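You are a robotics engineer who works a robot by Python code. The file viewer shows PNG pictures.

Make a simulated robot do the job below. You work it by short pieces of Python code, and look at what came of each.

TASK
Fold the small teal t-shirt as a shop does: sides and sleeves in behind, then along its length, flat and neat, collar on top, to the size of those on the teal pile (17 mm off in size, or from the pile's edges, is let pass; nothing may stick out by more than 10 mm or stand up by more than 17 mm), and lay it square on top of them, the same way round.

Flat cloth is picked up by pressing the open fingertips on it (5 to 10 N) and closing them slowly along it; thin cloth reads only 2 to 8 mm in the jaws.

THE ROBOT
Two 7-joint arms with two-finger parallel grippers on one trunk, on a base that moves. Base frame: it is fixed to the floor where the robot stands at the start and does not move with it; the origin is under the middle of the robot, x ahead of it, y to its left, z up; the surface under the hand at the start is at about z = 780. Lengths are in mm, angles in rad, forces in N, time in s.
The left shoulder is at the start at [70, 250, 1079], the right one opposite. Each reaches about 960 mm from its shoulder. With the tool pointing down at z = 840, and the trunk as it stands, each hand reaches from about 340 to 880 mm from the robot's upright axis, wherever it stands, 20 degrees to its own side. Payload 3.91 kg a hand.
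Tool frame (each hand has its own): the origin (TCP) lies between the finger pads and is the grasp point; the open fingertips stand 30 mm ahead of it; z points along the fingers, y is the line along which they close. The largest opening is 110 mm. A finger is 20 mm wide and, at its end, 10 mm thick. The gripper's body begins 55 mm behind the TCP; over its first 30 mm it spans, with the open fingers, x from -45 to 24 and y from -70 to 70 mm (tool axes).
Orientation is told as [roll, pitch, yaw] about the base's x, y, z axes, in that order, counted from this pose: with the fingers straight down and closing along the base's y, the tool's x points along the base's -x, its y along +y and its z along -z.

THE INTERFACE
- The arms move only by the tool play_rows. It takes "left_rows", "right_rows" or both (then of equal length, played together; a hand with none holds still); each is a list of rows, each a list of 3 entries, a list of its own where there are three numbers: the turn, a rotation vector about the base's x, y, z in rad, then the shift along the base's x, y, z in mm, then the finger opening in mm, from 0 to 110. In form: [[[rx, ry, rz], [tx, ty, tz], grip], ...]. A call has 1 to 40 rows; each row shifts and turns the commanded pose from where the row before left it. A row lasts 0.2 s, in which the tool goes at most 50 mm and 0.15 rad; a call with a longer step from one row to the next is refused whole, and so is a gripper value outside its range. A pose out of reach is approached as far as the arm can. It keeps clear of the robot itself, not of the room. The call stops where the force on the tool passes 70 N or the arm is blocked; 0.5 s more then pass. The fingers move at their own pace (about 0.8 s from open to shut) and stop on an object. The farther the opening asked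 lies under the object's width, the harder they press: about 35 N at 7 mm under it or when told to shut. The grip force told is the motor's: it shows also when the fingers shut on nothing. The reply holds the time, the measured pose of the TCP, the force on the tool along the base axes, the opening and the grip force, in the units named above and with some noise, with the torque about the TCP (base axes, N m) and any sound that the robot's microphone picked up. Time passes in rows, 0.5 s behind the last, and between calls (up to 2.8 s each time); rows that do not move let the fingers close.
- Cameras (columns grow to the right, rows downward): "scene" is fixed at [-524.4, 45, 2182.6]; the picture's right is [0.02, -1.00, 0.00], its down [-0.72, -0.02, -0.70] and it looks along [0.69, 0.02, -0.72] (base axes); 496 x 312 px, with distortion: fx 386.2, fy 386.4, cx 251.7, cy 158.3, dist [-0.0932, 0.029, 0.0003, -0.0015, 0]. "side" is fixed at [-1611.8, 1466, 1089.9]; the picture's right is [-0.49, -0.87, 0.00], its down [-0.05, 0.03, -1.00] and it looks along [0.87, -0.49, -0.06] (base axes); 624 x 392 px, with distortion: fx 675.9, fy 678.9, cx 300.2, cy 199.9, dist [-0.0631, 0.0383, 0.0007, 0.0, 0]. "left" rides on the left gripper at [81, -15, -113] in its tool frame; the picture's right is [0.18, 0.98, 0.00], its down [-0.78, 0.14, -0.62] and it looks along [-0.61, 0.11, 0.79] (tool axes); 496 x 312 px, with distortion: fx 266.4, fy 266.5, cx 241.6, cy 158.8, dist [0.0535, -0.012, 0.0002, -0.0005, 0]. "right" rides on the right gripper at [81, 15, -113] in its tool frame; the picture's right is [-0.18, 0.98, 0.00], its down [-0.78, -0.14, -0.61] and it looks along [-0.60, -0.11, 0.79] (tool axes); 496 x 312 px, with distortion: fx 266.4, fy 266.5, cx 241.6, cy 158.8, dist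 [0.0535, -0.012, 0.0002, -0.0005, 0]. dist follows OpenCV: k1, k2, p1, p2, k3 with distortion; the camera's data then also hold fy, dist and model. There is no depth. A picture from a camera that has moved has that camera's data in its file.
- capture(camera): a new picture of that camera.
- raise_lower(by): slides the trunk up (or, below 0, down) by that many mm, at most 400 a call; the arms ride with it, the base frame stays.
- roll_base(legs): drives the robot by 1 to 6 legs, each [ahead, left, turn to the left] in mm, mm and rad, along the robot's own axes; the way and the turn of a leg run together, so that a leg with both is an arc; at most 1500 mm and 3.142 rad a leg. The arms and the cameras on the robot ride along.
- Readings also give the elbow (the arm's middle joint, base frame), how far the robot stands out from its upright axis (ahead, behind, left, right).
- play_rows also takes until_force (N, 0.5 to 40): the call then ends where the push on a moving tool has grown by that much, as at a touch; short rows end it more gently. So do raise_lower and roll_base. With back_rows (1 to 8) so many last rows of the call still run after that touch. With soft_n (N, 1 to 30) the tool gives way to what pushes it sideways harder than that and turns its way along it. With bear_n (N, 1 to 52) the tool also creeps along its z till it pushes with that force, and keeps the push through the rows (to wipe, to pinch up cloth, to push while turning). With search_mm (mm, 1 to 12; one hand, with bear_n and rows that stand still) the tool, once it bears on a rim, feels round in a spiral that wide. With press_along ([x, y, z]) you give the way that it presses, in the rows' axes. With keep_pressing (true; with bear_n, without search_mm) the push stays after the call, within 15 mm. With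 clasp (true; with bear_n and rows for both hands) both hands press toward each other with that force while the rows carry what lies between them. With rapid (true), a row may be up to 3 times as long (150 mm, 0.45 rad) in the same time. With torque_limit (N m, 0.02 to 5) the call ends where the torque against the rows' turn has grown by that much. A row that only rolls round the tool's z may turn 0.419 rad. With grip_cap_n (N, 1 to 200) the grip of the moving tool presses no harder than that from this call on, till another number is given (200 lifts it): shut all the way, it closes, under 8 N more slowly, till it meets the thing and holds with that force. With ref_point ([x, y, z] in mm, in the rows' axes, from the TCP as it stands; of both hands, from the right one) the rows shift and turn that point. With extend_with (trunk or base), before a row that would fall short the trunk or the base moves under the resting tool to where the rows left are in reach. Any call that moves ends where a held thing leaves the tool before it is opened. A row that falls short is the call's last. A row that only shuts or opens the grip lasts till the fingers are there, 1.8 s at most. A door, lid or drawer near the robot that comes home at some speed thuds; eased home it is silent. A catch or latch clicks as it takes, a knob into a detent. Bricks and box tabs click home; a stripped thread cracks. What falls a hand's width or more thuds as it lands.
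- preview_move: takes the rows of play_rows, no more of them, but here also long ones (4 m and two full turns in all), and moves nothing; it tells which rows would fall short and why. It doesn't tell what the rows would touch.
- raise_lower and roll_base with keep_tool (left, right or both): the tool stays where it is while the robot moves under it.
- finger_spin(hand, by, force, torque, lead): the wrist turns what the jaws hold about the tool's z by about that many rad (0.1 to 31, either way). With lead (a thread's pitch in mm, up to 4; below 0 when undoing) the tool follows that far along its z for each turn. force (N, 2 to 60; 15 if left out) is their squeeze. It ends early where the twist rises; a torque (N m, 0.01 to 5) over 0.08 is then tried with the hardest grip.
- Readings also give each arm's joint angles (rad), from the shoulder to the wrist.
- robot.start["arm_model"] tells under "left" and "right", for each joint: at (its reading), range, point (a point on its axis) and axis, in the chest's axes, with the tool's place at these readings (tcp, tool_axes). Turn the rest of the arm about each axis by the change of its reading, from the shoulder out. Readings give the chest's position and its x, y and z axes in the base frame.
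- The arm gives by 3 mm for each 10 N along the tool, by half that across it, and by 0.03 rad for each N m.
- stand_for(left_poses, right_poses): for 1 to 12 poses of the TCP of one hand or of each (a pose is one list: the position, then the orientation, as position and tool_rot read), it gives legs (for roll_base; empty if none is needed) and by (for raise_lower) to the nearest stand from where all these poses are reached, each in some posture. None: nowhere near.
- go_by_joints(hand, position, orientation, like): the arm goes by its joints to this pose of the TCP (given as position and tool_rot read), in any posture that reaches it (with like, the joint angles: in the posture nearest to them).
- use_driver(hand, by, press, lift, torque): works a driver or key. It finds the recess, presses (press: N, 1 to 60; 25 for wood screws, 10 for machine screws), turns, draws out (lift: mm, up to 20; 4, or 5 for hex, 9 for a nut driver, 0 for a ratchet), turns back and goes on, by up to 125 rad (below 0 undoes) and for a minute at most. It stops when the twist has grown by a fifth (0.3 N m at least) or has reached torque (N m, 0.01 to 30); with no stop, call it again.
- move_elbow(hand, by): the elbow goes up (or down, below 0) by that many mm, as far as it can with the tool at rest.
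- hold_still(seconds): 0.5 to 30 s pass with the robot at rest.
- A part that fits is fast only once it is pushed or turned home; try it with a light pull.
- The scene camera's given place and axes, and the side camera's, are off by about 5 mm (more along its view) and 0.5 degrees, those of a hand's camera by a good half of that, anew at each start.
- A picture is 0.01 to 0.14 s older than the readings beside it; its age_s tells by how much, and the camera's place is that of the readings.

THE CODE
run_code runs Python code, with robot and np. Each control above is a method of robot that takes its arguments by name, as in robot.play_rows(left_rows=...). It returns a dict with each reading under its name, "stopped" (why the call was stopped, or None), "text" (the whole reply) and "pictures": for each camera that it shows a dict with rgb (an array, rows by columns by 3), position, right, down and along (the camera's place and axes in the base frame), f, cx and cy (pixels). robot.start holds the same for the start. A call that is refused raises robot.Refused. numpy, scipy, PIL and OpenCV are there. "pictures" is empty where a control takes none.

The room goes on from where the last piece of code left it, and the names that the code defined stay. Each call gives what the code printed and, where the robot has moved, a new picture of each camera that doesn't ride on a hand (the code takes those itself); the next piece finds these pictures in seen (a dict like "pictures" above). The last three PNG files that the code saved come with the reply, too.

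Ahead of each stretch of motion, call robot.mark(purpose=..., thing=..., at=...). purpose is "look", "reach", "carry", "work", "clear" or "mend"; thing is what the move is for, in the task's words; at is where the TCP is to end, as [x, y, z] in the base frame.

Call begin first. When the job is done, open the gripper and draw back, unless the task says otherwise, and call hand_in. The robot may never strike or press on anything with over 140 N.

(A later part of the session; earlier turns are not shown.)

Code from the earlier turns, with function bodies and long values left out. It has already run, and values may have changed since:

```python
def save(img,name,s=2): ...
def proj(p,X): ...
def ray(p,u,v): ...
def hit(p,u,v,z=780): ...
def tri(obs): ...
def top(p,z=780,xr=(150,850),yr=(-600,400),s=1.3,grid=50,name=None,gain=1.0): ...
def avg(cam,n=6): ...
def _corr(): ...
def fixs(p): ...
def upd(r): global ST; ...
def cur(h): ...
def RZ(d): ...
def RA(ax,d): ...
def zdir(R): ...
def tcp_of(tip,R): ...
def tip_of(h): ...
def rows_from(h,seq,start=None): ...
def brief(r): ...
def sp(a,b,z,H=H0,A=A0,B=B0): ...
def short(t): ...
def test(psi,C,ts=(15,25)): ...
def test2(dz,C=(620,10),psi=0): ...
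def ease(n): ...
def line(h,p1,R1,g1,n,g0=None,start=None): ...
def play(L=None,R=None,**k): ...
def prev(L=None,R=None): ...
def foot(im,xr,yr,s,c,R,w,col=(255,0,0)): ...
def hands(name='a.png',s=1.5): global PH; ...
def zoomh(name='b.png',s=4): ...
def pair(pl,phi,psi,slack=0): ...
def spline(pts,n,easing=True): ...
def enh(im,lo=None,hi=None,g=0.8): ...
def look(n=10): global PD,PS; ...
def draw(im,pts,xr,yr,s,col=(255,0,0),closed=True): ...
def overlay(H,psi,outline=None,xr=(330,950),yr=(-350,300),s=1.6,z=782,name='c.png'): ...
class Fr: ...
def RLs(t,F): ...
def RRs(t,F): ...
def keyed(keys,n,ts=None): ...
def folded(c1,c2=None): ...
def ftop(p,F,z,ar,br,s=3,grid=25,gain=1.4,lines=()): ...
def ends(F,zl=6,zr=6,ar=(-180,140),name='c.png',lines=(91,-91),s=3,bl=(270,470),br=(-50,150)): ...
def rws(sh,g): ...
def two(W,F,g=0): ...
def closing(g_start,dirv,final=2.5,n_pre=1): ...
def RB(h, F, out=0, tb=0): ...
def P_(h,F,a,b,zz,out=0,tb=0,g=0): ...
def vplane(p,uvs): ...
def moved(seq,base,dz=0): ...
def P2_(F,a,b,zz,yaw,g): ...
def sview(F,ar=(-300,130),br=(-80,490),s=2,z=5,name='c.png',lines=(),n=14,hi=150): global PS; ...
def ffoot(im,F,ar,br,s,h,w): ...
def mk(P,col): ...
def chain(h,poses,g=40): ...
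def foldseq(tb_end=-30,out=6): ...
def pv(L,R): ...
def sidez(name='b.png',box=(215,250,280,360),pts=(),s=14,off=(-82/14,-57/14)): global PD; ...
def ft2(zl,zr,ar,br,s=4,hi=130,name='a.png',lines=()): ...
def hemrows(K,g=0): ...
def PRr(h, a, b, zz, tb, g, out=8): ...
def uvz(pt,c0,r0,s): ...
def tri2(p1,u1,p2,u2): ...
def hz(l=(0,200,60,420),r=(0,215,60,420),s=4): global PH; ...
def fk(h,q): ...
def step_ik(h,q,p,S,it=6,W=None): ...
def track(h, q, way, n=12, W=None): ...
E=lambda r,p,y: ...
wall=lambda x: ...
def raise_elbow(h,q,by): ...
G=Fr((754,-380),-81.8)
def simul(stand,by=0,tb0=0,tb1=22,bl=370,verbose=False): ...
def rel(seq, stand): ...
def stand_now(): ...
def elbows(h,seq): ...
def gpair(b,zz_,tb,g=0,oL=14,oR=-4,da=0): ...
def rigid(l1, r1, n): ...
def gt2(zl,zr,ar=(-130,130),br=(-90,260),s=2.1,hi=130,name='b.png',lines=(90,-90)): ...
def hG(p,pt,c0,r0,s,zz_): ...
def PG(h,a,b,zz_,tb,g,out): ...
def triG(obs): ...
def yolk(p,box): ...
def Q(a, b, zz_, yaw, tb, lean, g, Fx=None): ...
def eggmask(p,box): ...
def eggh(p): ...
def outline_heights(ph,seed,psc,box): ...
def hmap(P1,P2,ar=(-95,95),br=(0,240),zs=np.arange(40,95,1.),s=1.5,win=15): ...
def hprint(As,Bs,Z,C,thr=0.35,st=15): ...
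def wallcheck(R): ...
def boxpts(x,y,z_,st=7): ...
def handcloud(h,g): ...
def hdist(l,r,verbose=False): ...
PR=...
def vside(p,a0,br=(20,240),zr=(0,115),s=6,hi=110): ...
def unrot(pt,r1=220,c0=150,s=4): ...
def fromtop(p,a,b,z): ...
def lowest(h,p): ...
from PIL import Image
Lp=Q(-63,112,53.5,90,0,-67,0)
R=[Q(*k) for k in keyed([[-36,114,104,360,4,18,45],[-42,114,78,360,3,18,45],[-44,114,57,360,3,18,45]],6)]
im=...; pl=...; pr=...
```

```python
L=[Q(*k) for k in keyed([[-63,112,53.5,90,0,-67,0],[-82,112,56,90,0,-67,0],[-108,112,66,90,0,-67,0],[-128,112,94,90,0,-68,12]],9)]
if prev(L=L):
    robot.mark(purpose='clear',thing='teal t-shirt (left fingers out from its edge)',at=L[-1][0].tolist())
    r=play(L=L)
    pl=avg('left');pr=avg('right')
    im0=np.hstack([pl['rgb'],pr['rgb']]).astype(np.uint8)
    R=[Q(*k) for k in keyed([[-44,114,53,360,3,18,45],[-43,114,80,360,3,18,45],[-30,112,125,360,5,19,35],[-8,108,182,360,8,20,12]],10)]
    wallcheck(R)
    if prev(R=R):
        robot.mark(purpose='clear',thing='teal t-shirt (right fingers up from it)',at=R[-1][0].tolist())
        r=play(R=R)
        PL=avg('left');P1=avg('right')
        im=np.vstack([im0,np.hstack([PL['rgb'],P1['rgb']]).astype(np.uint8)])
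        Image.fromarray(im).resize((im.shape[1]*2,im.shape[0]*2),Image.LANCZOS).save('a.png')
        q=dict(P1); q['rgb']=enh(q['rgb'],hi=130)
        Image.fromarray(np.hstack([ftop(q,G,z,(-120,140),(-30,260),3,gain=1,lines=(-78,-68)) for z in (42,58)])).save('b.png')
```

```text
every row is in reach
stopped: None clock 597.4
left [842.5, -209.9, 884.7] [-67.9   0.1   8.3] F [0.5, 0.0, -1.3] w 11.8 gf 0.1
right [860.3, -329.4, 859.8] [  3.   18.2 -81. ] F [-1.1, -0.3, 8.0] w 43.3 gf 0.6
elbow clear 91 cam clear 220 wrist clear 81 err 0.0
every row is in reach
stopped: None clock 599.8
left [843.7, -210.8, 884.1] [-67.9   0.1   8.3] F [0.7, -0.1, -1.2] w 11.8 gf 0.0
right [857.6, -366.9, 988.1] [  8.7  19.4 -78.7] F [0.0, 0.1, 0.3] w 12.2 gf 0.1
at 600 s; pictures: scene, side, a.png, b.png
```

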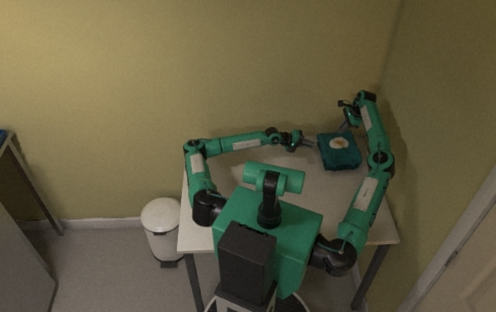

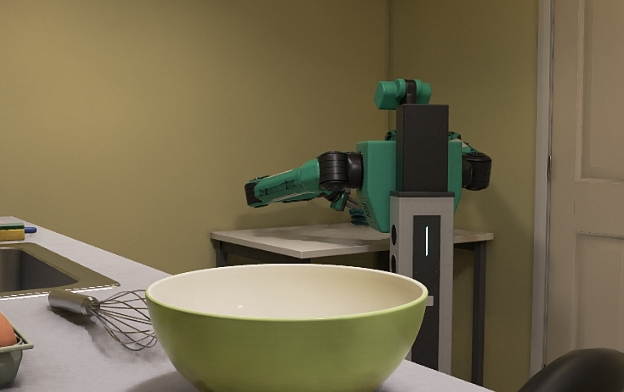

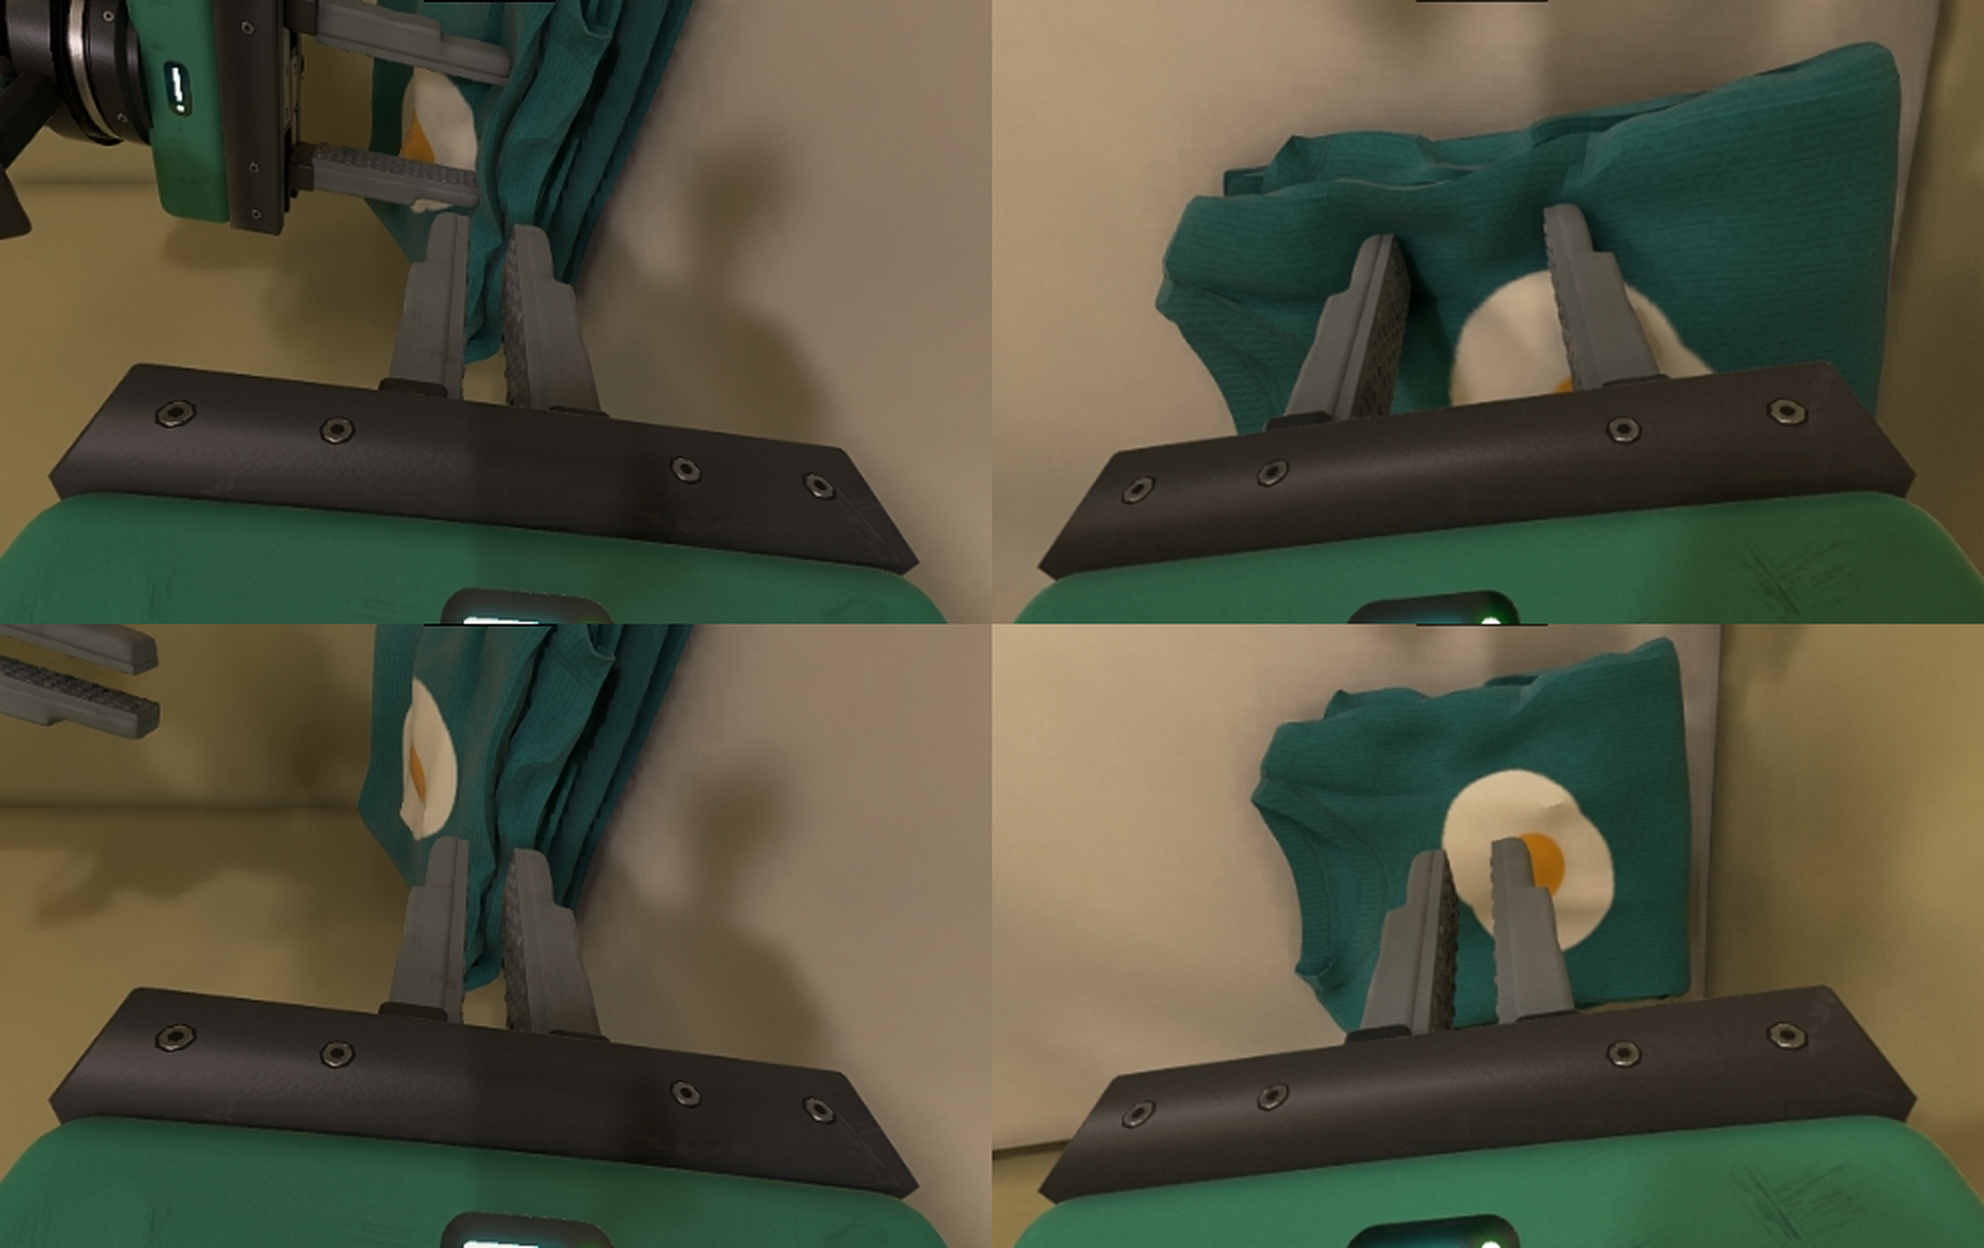

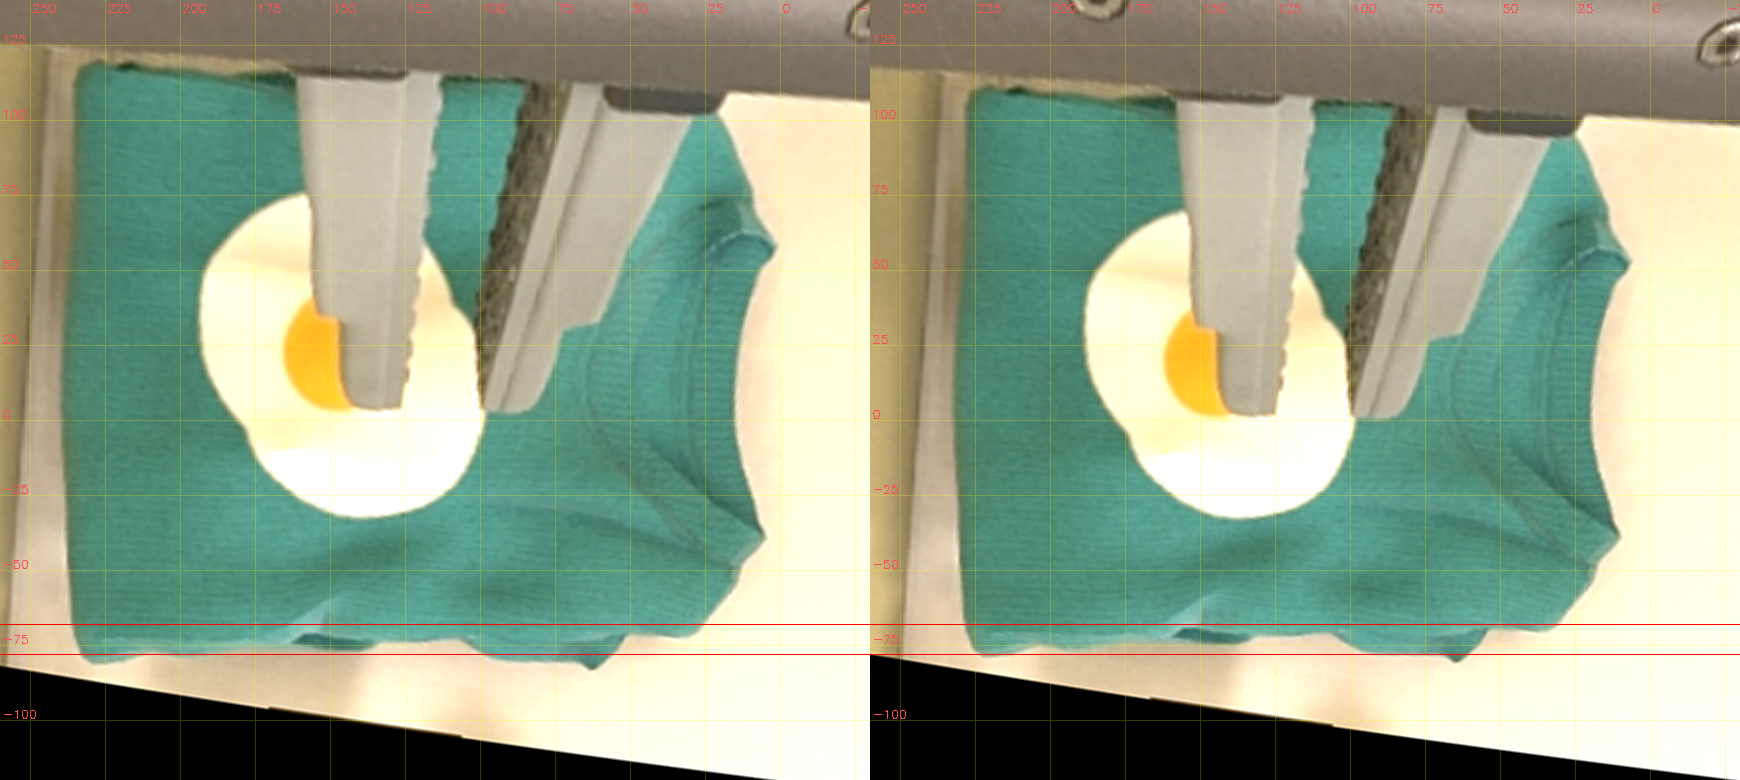

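```python
a=Image.fromarray(enh(PL['rgb'],hi=110)[0:200,170:370]).resize((1000,1000),Image.LANCZOS)
b=Image.fromarray(enh(P1['rgb'],hi=130)[0:120,110:360]).resize((1500,720),Image.LANCZOS)
a.save('a.png'); b.save('b.png')
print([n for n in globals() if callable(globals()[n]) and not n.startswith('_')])
```

```text
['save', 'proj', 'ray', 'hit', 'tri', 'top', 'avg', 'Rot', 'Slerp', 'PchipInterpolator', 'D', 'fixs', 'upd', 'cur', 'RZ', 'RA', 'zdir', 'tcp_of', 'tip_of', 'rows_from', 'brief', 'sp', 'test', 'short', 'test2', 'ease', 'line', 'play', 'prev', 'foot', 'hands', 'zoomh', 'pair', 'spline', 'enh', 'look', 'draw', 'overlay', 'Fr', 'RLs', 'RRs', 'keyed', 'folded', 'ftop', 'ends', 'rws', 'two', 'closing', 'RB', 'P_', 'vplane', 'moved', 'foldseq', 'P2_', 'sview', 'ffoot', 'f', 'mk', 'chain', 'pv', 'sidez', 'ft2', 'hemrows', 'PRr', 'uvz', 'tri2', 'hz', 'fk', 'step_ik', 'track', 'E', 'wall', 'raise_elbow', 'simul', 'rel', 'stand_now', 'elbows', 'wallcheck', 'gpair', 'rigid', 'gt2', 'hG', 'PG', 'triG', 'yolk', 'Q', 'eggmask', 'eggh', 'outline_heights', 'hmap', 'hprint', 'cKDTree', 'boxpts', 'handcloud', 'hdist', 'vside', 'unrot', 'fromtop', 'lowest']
at 600 s; pictures: a.png, b.png
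```

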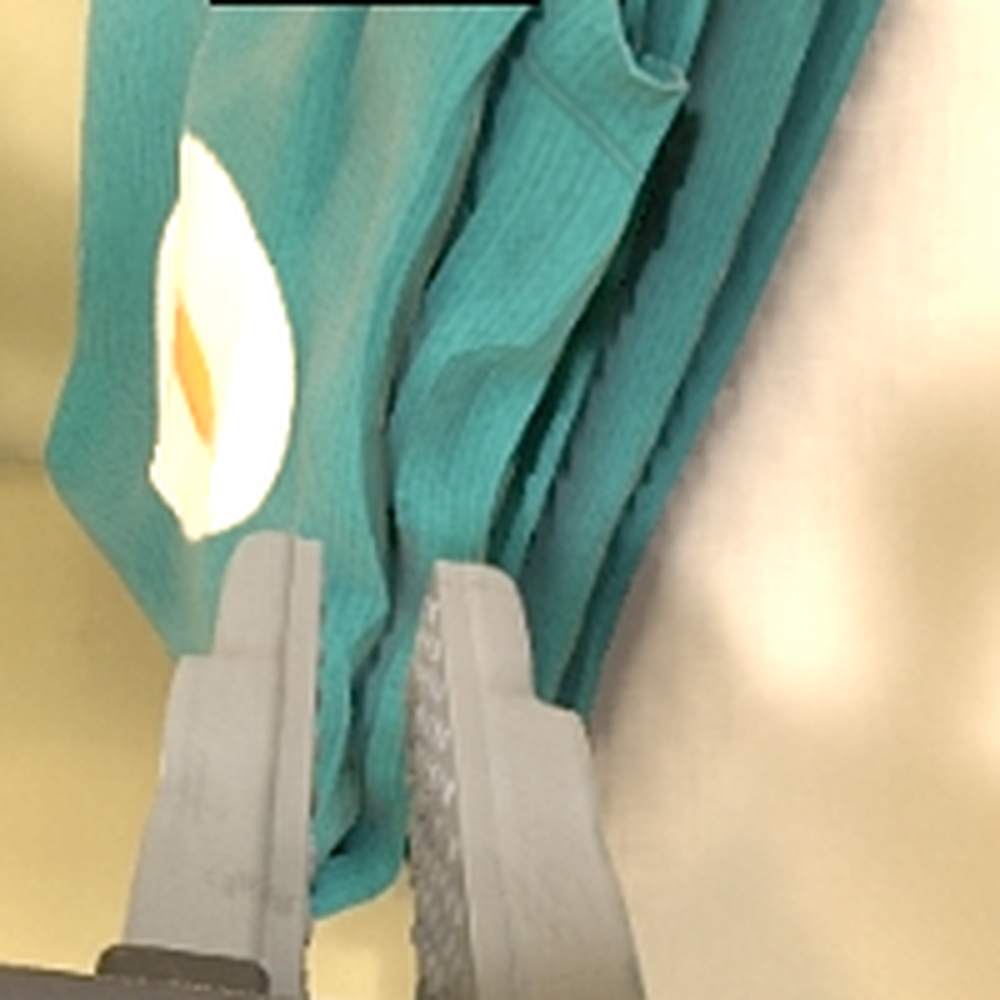

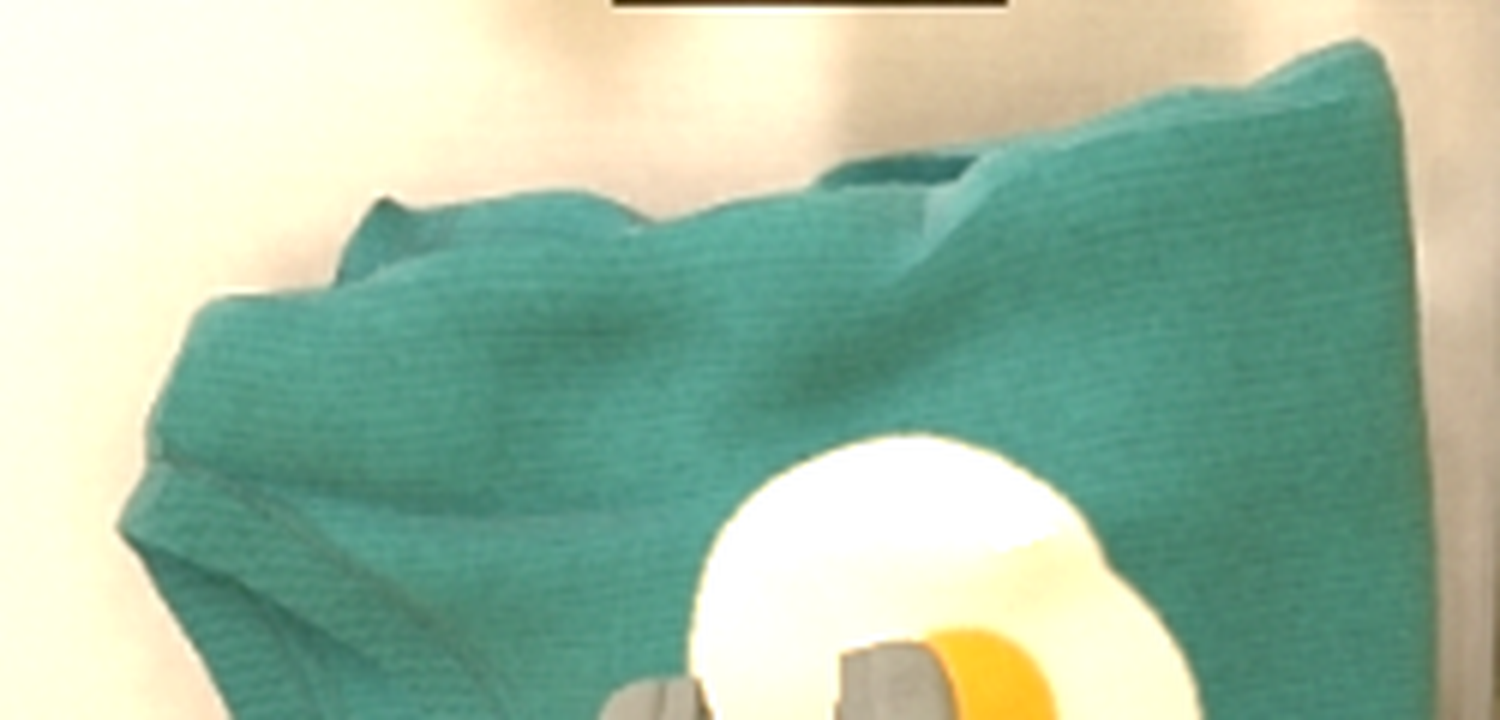

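```python
for uvl in [(306.5,16.5),(298,14.4),(302,17.5)]:
    try: print(uvl, triG(P1,(173.7,32.7),PL,uvl))
    except Exception as e: print('e',e)
print(G.ab(P1['position']),G.ab(PL['position']))
```

```text
e triG() takes 1 positional argument but 4 were given
e triG() takes 1 positional argument but 4 were given
e triG() takes 1 positional argument but 4 were given
[-35.7  99.6 342.2] [-254.1   31.5  159.5]
at 600 s; pictures: none, as the robot has not moved
```

```python
for uvl in [(306.5,16.5),(298,14.4),(302,17.5)]:
    X,e=tri([(P1,173.7,32.7),(PL,*uvl)]); print(uvl,G.ab(X),e)
# lower half's edge points and top edge in the right picture, at assumed heights
for nm,uv,z in [('low',(205,31.5),48),('notch',(218,37.5),55),('top shoulder',(147,49.5),57),('top b75',(195,39.5),62),('top',(245,31),64),('low2',(262,26),48),('farcorner',(336,6.5),56),('far2',(305,14.5),55)]:
    print(nm,G.ab(hit(P1,*uv,780+z)))
q=dict(PL); q['rgb']=enh(q['rgb'],hi=110)
v=vside(PL,-72,br=(20,240),zr=(0,100),s=6)
print(type(v))
if isinstance(v,np.ndarray): Image.fromarray(v).save('a.png')
elif v is not None: v.save('a.png')
```

```text
(306.5, 16.5) [-83.7  61.1  35.6] [array([-1.1,  0.5]), array([-0.2,  2.1])]
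(298, 14.4) [-82.6  61.3  41.9] [array([-1.7,  0.7]), array([-0.3,  3.1])]
(302, 17.5) [-83.3  61.8  38.7] [array([-0.8,  0.4]), array([-0.2,  1.6])]
low [-78.6  94.1  48. ]
notch [-70.5 105.6  55. ]
top shoulder [-70.1  36.5  57. ]
top b75 [-71.3  83.7  62. ]
top [-70.9 131.7  64. ]
low2 [-74.7 151.1  48. ]
farcorner [-78.6 223.2  56. ]
far2 [-76.9 192.9  55. ]
Traceback (most recent call last):
  File "code238", line 7, in <module>
    v=vside(PL,-72,br=(20,240),zr=(0,100),s=6)
  File "code203", line 7, in vside
    x=int((br[1]-b)*s); im[::4,x]=(255,255,0); cv2.putText(im,str(b),(x+2,14),0,.5,(255,0,0),1)
                        ~~^^^^^^^
IndexError: index 1320 is out of bounds for axis 1 with size 1320
at 600 s; pictures: none, as the robot has not moved
```

```python
def onA(p,u,v,a0):
    d=ray(p,u,v); o=np.array(p['position'],float)
    A0=G.ab(o); A1=G.ab(o+d*100)
    t=(a0-A0[0])/(A1[0]-A0[0]); return np.round(A0+t*(A1-A0),1)
def L5(x,y): return (170+x/5-0.4,y/5-0.4)
for nm,pts,a0s in [('top upper',[(500,30),(440,150),(390,260),(365,380),(362,480)],(-68,)),('top mid',[(515,25),(455,150),(405,265),(378,380),(375,480)],(-71,)),('dark',[(505,55),(470,190),(430,280),(392,400),(392,520)],(-70,-64,-58)),
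                   ('flap edge',[(685,90),(640,190),(590,280),(545,370),(505,470),(488,550)],(-83,-79,-75,-71)),('pile1',[(825,10),(750,220),(680,380),(615,540)],(-70,-75)),('pile2',[(875,10),(790,220),(700,420),(630,580)],(-75,))]:
    for a0 in a0s:
        print(nm,a0,[onA(PL,*L5(*p),a0)[1:].tolist() for p in pts])
v=vside(PL,-72,br=(25,235),zr=(5,95),s=7)
Image.fromarray(v).save('a.png') if isinstance(v,np.ndarray) else None
```

```text
top upper -68 [[58.9, 57.1], [74.3, 62.5], [89.8, 67.1], [108.3, 67.4], [125.5, 64.6]]
top mid -71 [[57.5, 56.6], [73.5, 61.6], [89.4, 65.9], [107.0, 66.7], [123.8, 63.8]]
dark -70 [[61.3, 56.6], [78.8, 57.4], [91.7, 60.8], [110.7, 63.0], [131.8, 58.5]]
dark -64 [[62.3, 53.2], [80.3, 54.1], [93.7, 57.6], [113.2, 59.9], [135.1, 55.2]]
dark -58 [[63.3, 49.9], [81.8, 50.8], [95.6, 54.4], [115.8, 56.7], [138.4, 51.9]]
flap edge -83 [[60.6, 35.0], [73.5, 37.5], [86.1, 41.5], [99.8, 45.0], [116.3, 47.5], [130.6, 46.5]]
flap edge -79 [[61.2, 32.1], [74.5, 34.6], [87.4, 38.7], [101.4, 42.3], [118.3, 44.9], [132.9, 43.9]]
flap edge -75 [[61.9, 29.1], [75.5, 31.8], [88.6, 36.0], [103.0, 39.6], [120.2, 42.3], [135.2, 41.2]]
flap edge -71 [[62.6, 26.2], [76.5, 28.9], [89.9, 33.2], [104.6, 37.0], [122.2, 39.6], [137.6, 38.6]]
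pile1 -70 [[50.5, 5.5], [79.7, 5.8], [106.1, 8.8], [136.9, 11.1]]
pile1 -75 [[50.0, 9.7], [78.4, 9.9], [104.1, 12.9], [134.0, 15.2]]
pile2 -75 [[49.0, 0.8], [77.9, 2.0], [111.2, 5.8], [142.7, 8.7]]
at 600 s; pictures: a.png
```

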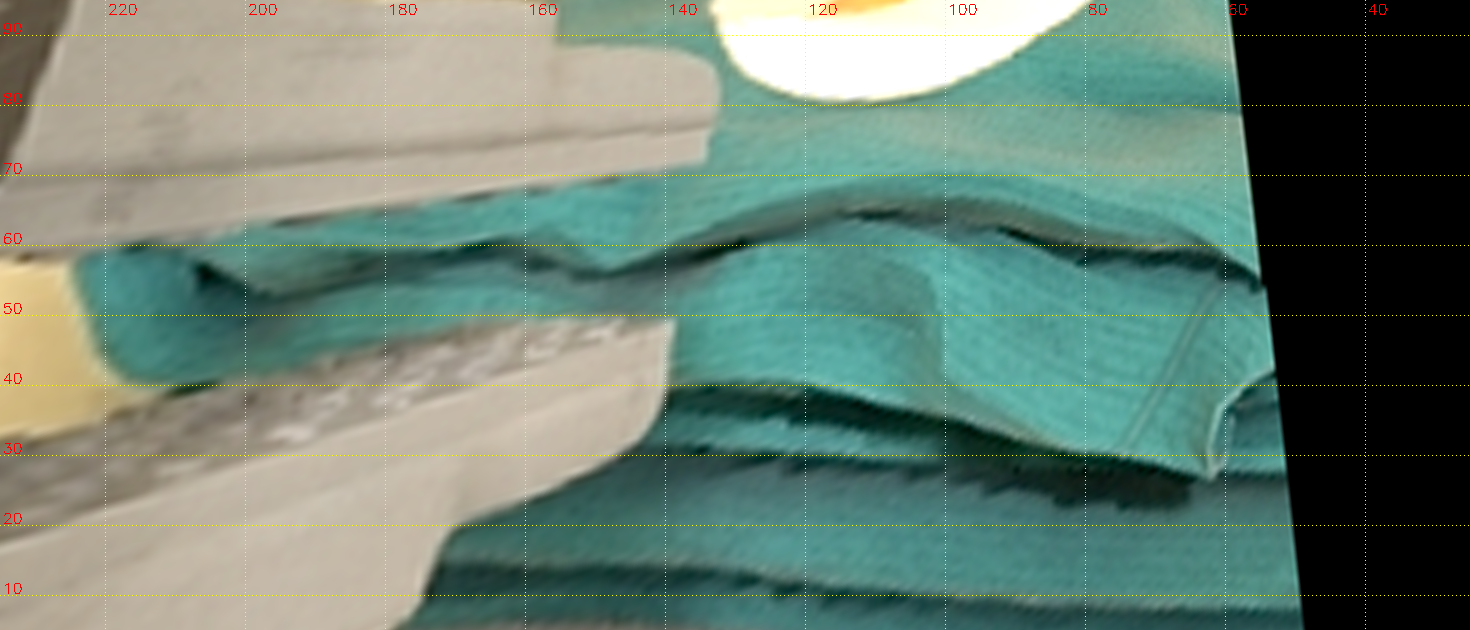

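```python
for ln in (-67,-64,-62,-60): print(ln,lowest('left',Q(-87,69,39,90,0,ln,0)))
L=[Q(*k) for k in keyed([[-128,112,94,90,0,-68,12],[-112,80,58,90,0,-64,0],[-89,69,40,90,0,-62,0]],7)]
print([lowest('left',p) for p in L]); prev(L=L)
```

```text
-67 7.7768061799174575
-64 13.34596423612993
-62 17.098751336675832
-60 20.87822173508937
[54.24332930689798, 45.30516862632203, 36.2033306342164, 28.96662429475657, 23.352670907299057, 19.802238491143612, 18.098751336675832]
every row is in reach
at 600 s; pictures: scene, side
```

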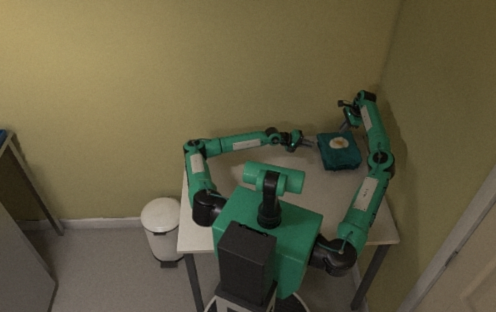

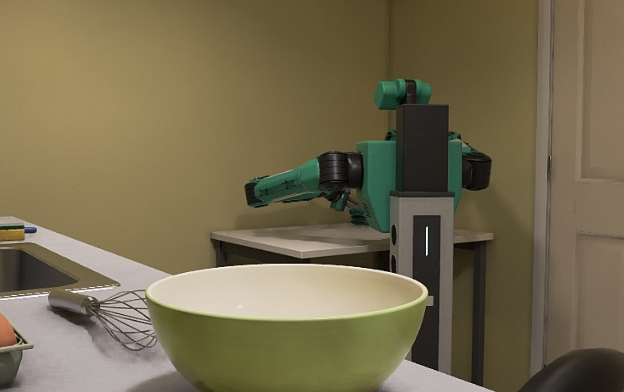

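```python
L=[Q(*k) for k in keyed([[-128,112,94,90,0,-68,12],[-114,80,58,90,0,-65,0],[-89,69,39,90,0,-64,0]],7)]
robot.mark(purpose='reach',thing='teal t-shirt (left hem corner)',at=L[-1][0].tolist())
r=play(L=L)
def both(name='a.png',hi=120):
    global PL,PR
    PL=avg('left');PR=avg('right')
    a=Image.fromarray(enh(PL['rgb'],hi=hi-10)[0:190,150:350]).resize((900,855),Image.LANCZOS)
    q=dict(PR); q['rgb']=enh(q['rgb'],hi=hi)
    b=ftop(q,G,48,(-105,-10),(0,200),5,grid=10,gain=1,lines=(-76,-70))
    W=Image.new('RGB',(900+b.shape[1],855)); W.paste(a,(0,0)); W.paste(Image.fromarray(b),(900,0)); W.save(name)
    print('tip L',G.ab(tip_of('left')))
both()
```

```text
stopped: None clock 601.9
left [805.6, -254.6, 832.2] [-64.2   0.1   7.8] F [0.4, 0.1, -1.0] w 0.0 gf 27.5
right [857.7, -366.9, 987.5] [  8.7  19.4 -78.7] F [0.2, 0.0, 0.2] w 12.2 gf 0.1
tip L [-89.8  68.7  39.1]
at 602 s; pictures: scene, side, a.png
```

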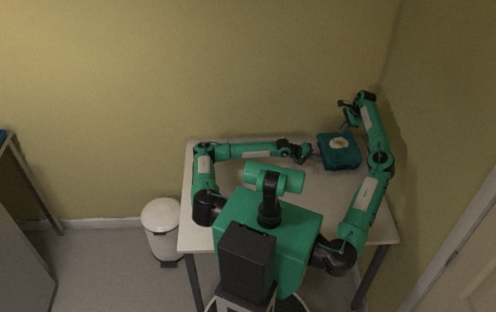

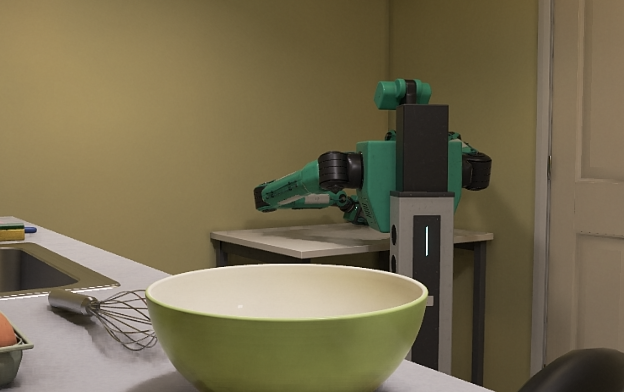

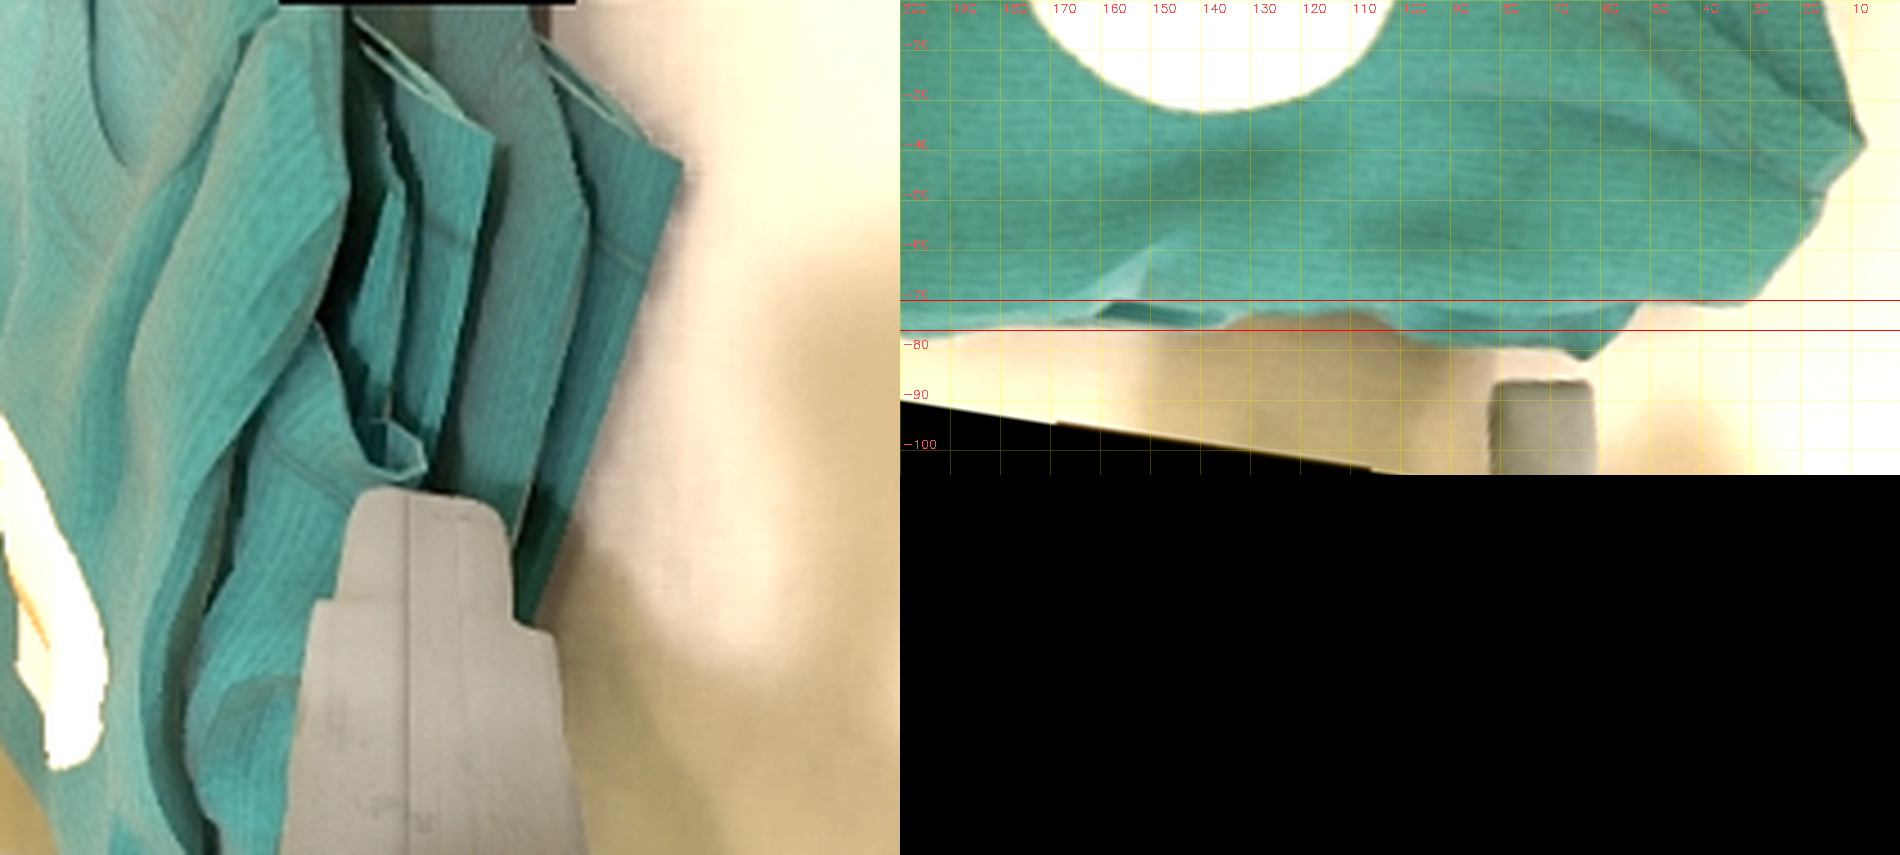

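```python
X,e=tri([(PR,173.7,32.7),(PL,243.8,103.4)]); print(G.ab(X),e)
L=[Q(*k) for k in keyed([[-89,69,39,90,0,-64,0],[-80,66.5,38.5,90,0,-65,0],[-73,66,45,90,0,-67,0],[-66,66,49.5,90,0,-69,0],[-60,66,51,90,0,-70,0]],9)]
print([round(lowest('left',p)) for p in L])
if prev(L=L):
    robot.mark(purpose='work',thing='teal t-shirt (tuck the left hem corner in)',at=L[-1][0].tolist())
    r=play(L=L); both()
```

```text
[-83.5  61.2  34.8] [array([-0.7,  0.7]), array([0.1, 1.6])]
[13, 12, 11, 13, 14, 15, 15, 14, 14]
every row is in reach
stopped: None clock 603.9
left [807.1, -282.5, 841.5] [-69.8   0.3   8.5] F [-0.1, 1.3, -0.9] w 0.0 gf 27.1
right [857.8, -367.0, 987.5] [  8.7  19.4 -78.7] F [0.1, 0.0, 0.2] w 12.2 gf 0.2
tip L [-60.8  66.5  51.1]
at 604 s; pictures: scene, side, a.png
```

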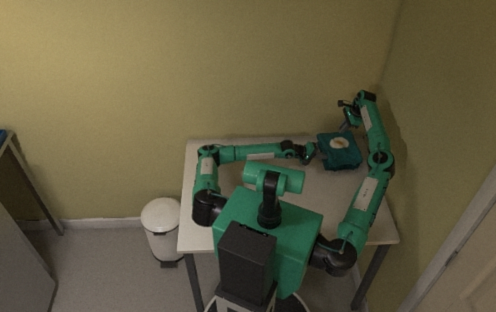

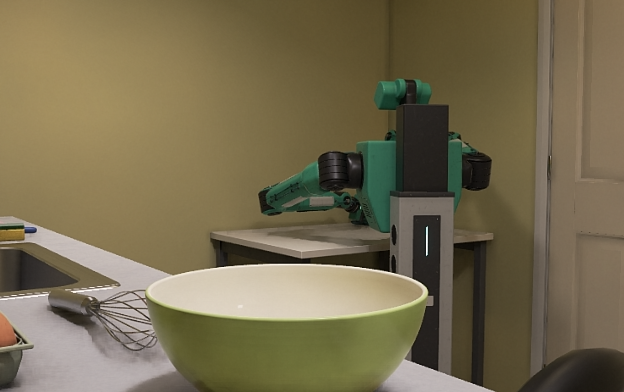

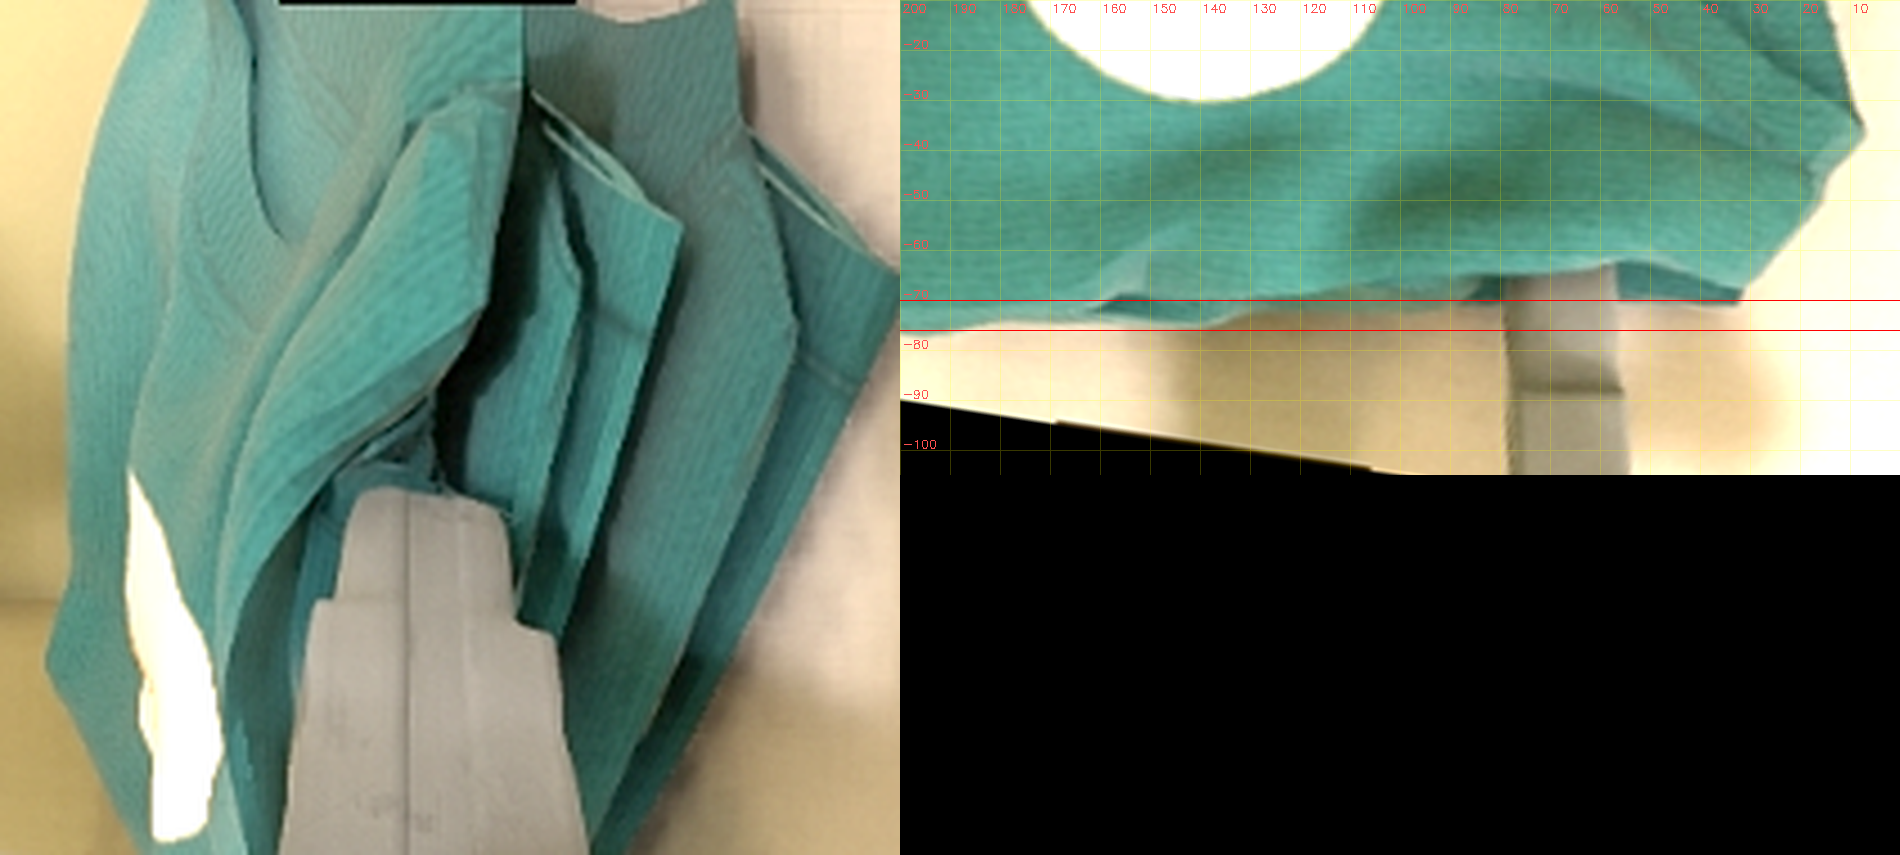

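```python
L=[Q(*k) for k in keyed([[-60,66,51,90,0,-70,0],[-72,66,53.5,90,0,-70,0],[-86,67,57,90,0,-69,0],[-108,70,64,90,0,-68,0]],11)]
robot.mark(purpose='clear',thing='teal t-shirt (left fingers out from its edge)',at=L[-1][0].tolist())
r=play(L=L); both()
```

```text
stopped: None clock 606.6
left [802.9, -235.7, 855.3] [-68.5  -0.2   8.1] F [0.7, 0.3, -0.8] w 0.0 gf 27.1
right [857.8, -366.7, 987.6] [  8.7  19.4 -78.7] F [0.1, 0.1, 0.3] w 12.2 gf 0.0
tip L [-107.9   69.    64.3]
at 607 s; pictures: scene, side, a.png
```

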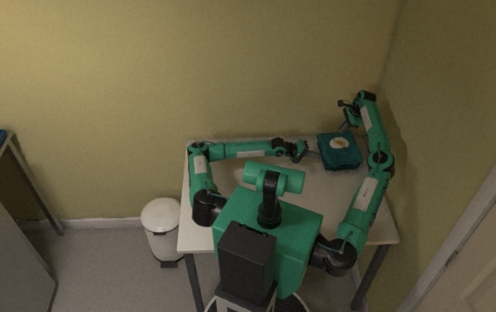

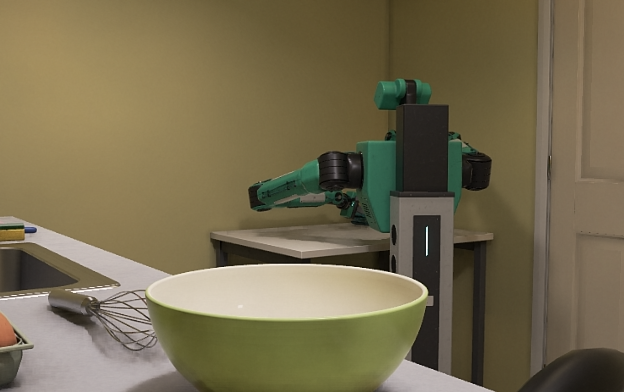

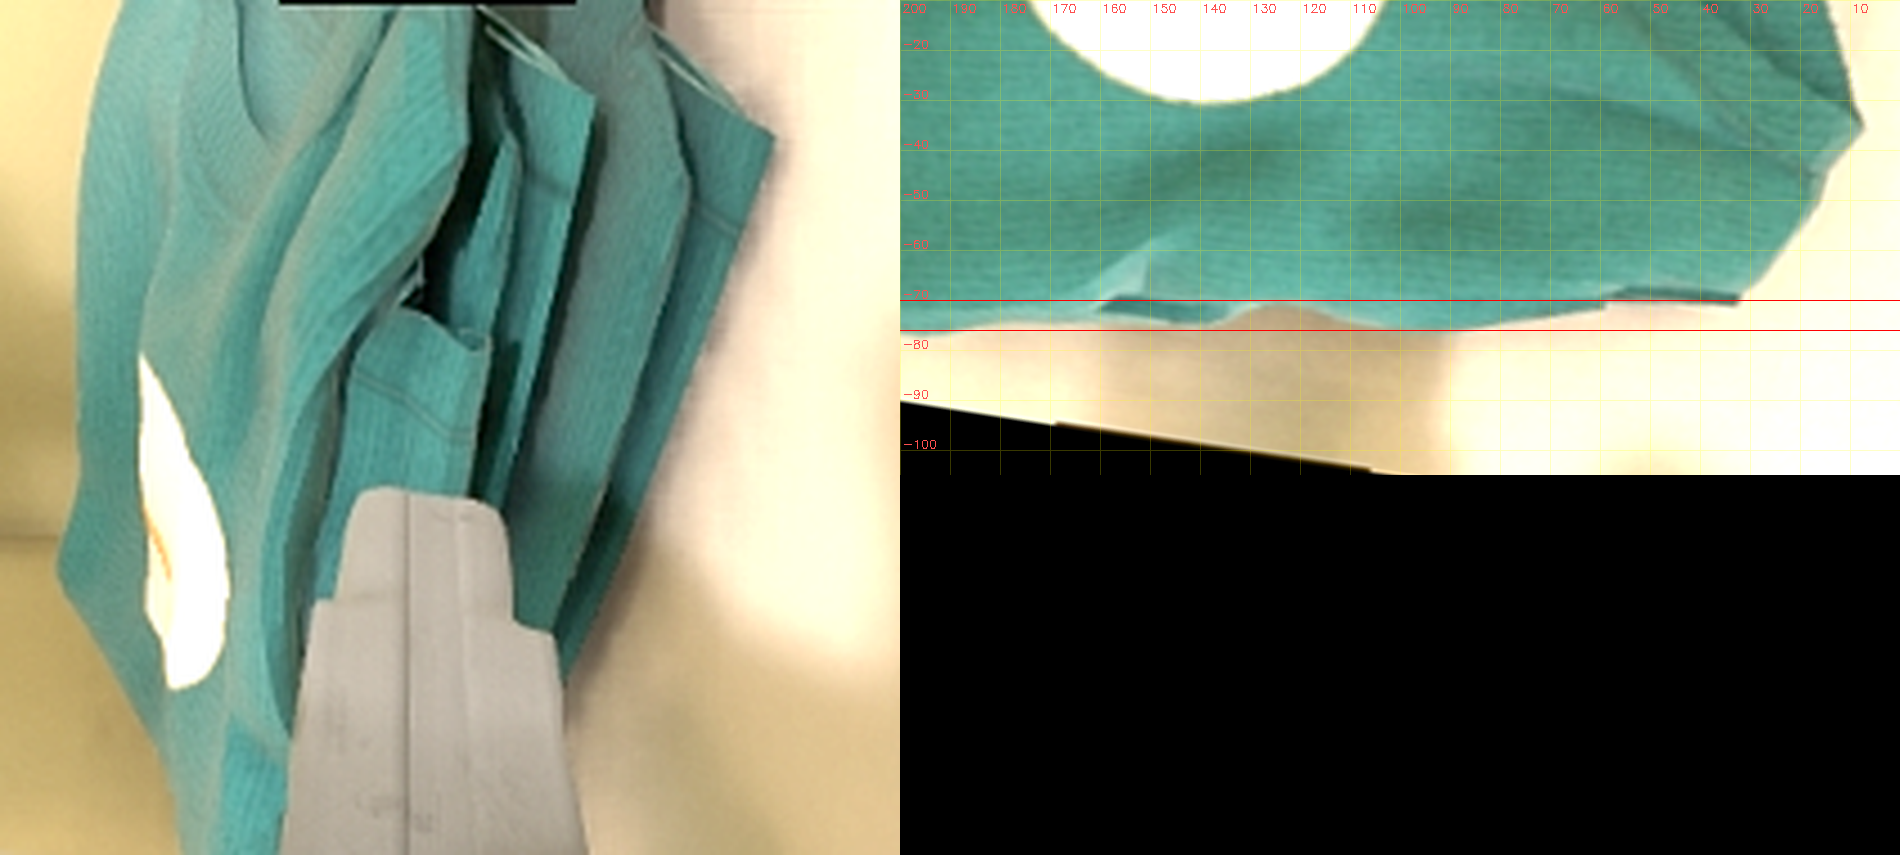

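```python
def L45(x,y): return (150+x/4.5-0.4,y/4.5-0.4)
X,e=tri([(PL,*L45(487,348)),(PR,*proj(PR,G.p(-71.8,59,48)))]); print('corner',G.ab(X),e)
for nm,pts,a0s in [('top edge',[(465,165),(430,240),(370,310),(310,400),(280,500),(278,600),(290,700)],(-66,)),('ridge',[(340,170),(285,280),(262,400),(262,560),(268,660)],(-62,-56,-50))]:
    for a0 in a0s:
        print(nm,a0,[onA(PL,*L45(*p),a0)[1:].tolist() for p in pts])
v=vside(PL,-67,br=(5,235),zr=(5,105),s=7)
Image.fromarray(v).save('a.png')
q=dict(PR); q['rgb']=enh(q['rgb'],hi=130)
Image.fromarray(ftop(q,G,58,(-110,135),(-20,255),3.5,gain=1,lines=(-76,-68))).save('b.png')
```

```text
corner [-72.5  56.7  38.6] [array([0. , 1.6]), array([-0.9,  0.6])]
top edge -66 [[30.9, 45.5], [41.8, 48.8], [52.7, 56.8], [67.3, 64.7], [85.3, 67.6], [105.3, 65.9], [128.7, 60.8]]
ridge -62 [[34.2, 63.0], [50.1, 69.6], [69.5, 71.2], [99.4, 68.3], [121.6, 64.9]]
ridge -56 [[35.8, 60.7], [52.3, 67.5], [72.3, 69.2], [103.2, 66.1], [126.2, 62.7]]
ridge -50 [[37.4, 58.4], [54.4, 65.5], [75.1, 67.2], [107.1, 64.0], [130.8, 60.5]]
at 607 s; pictures: a.png, b.png
```

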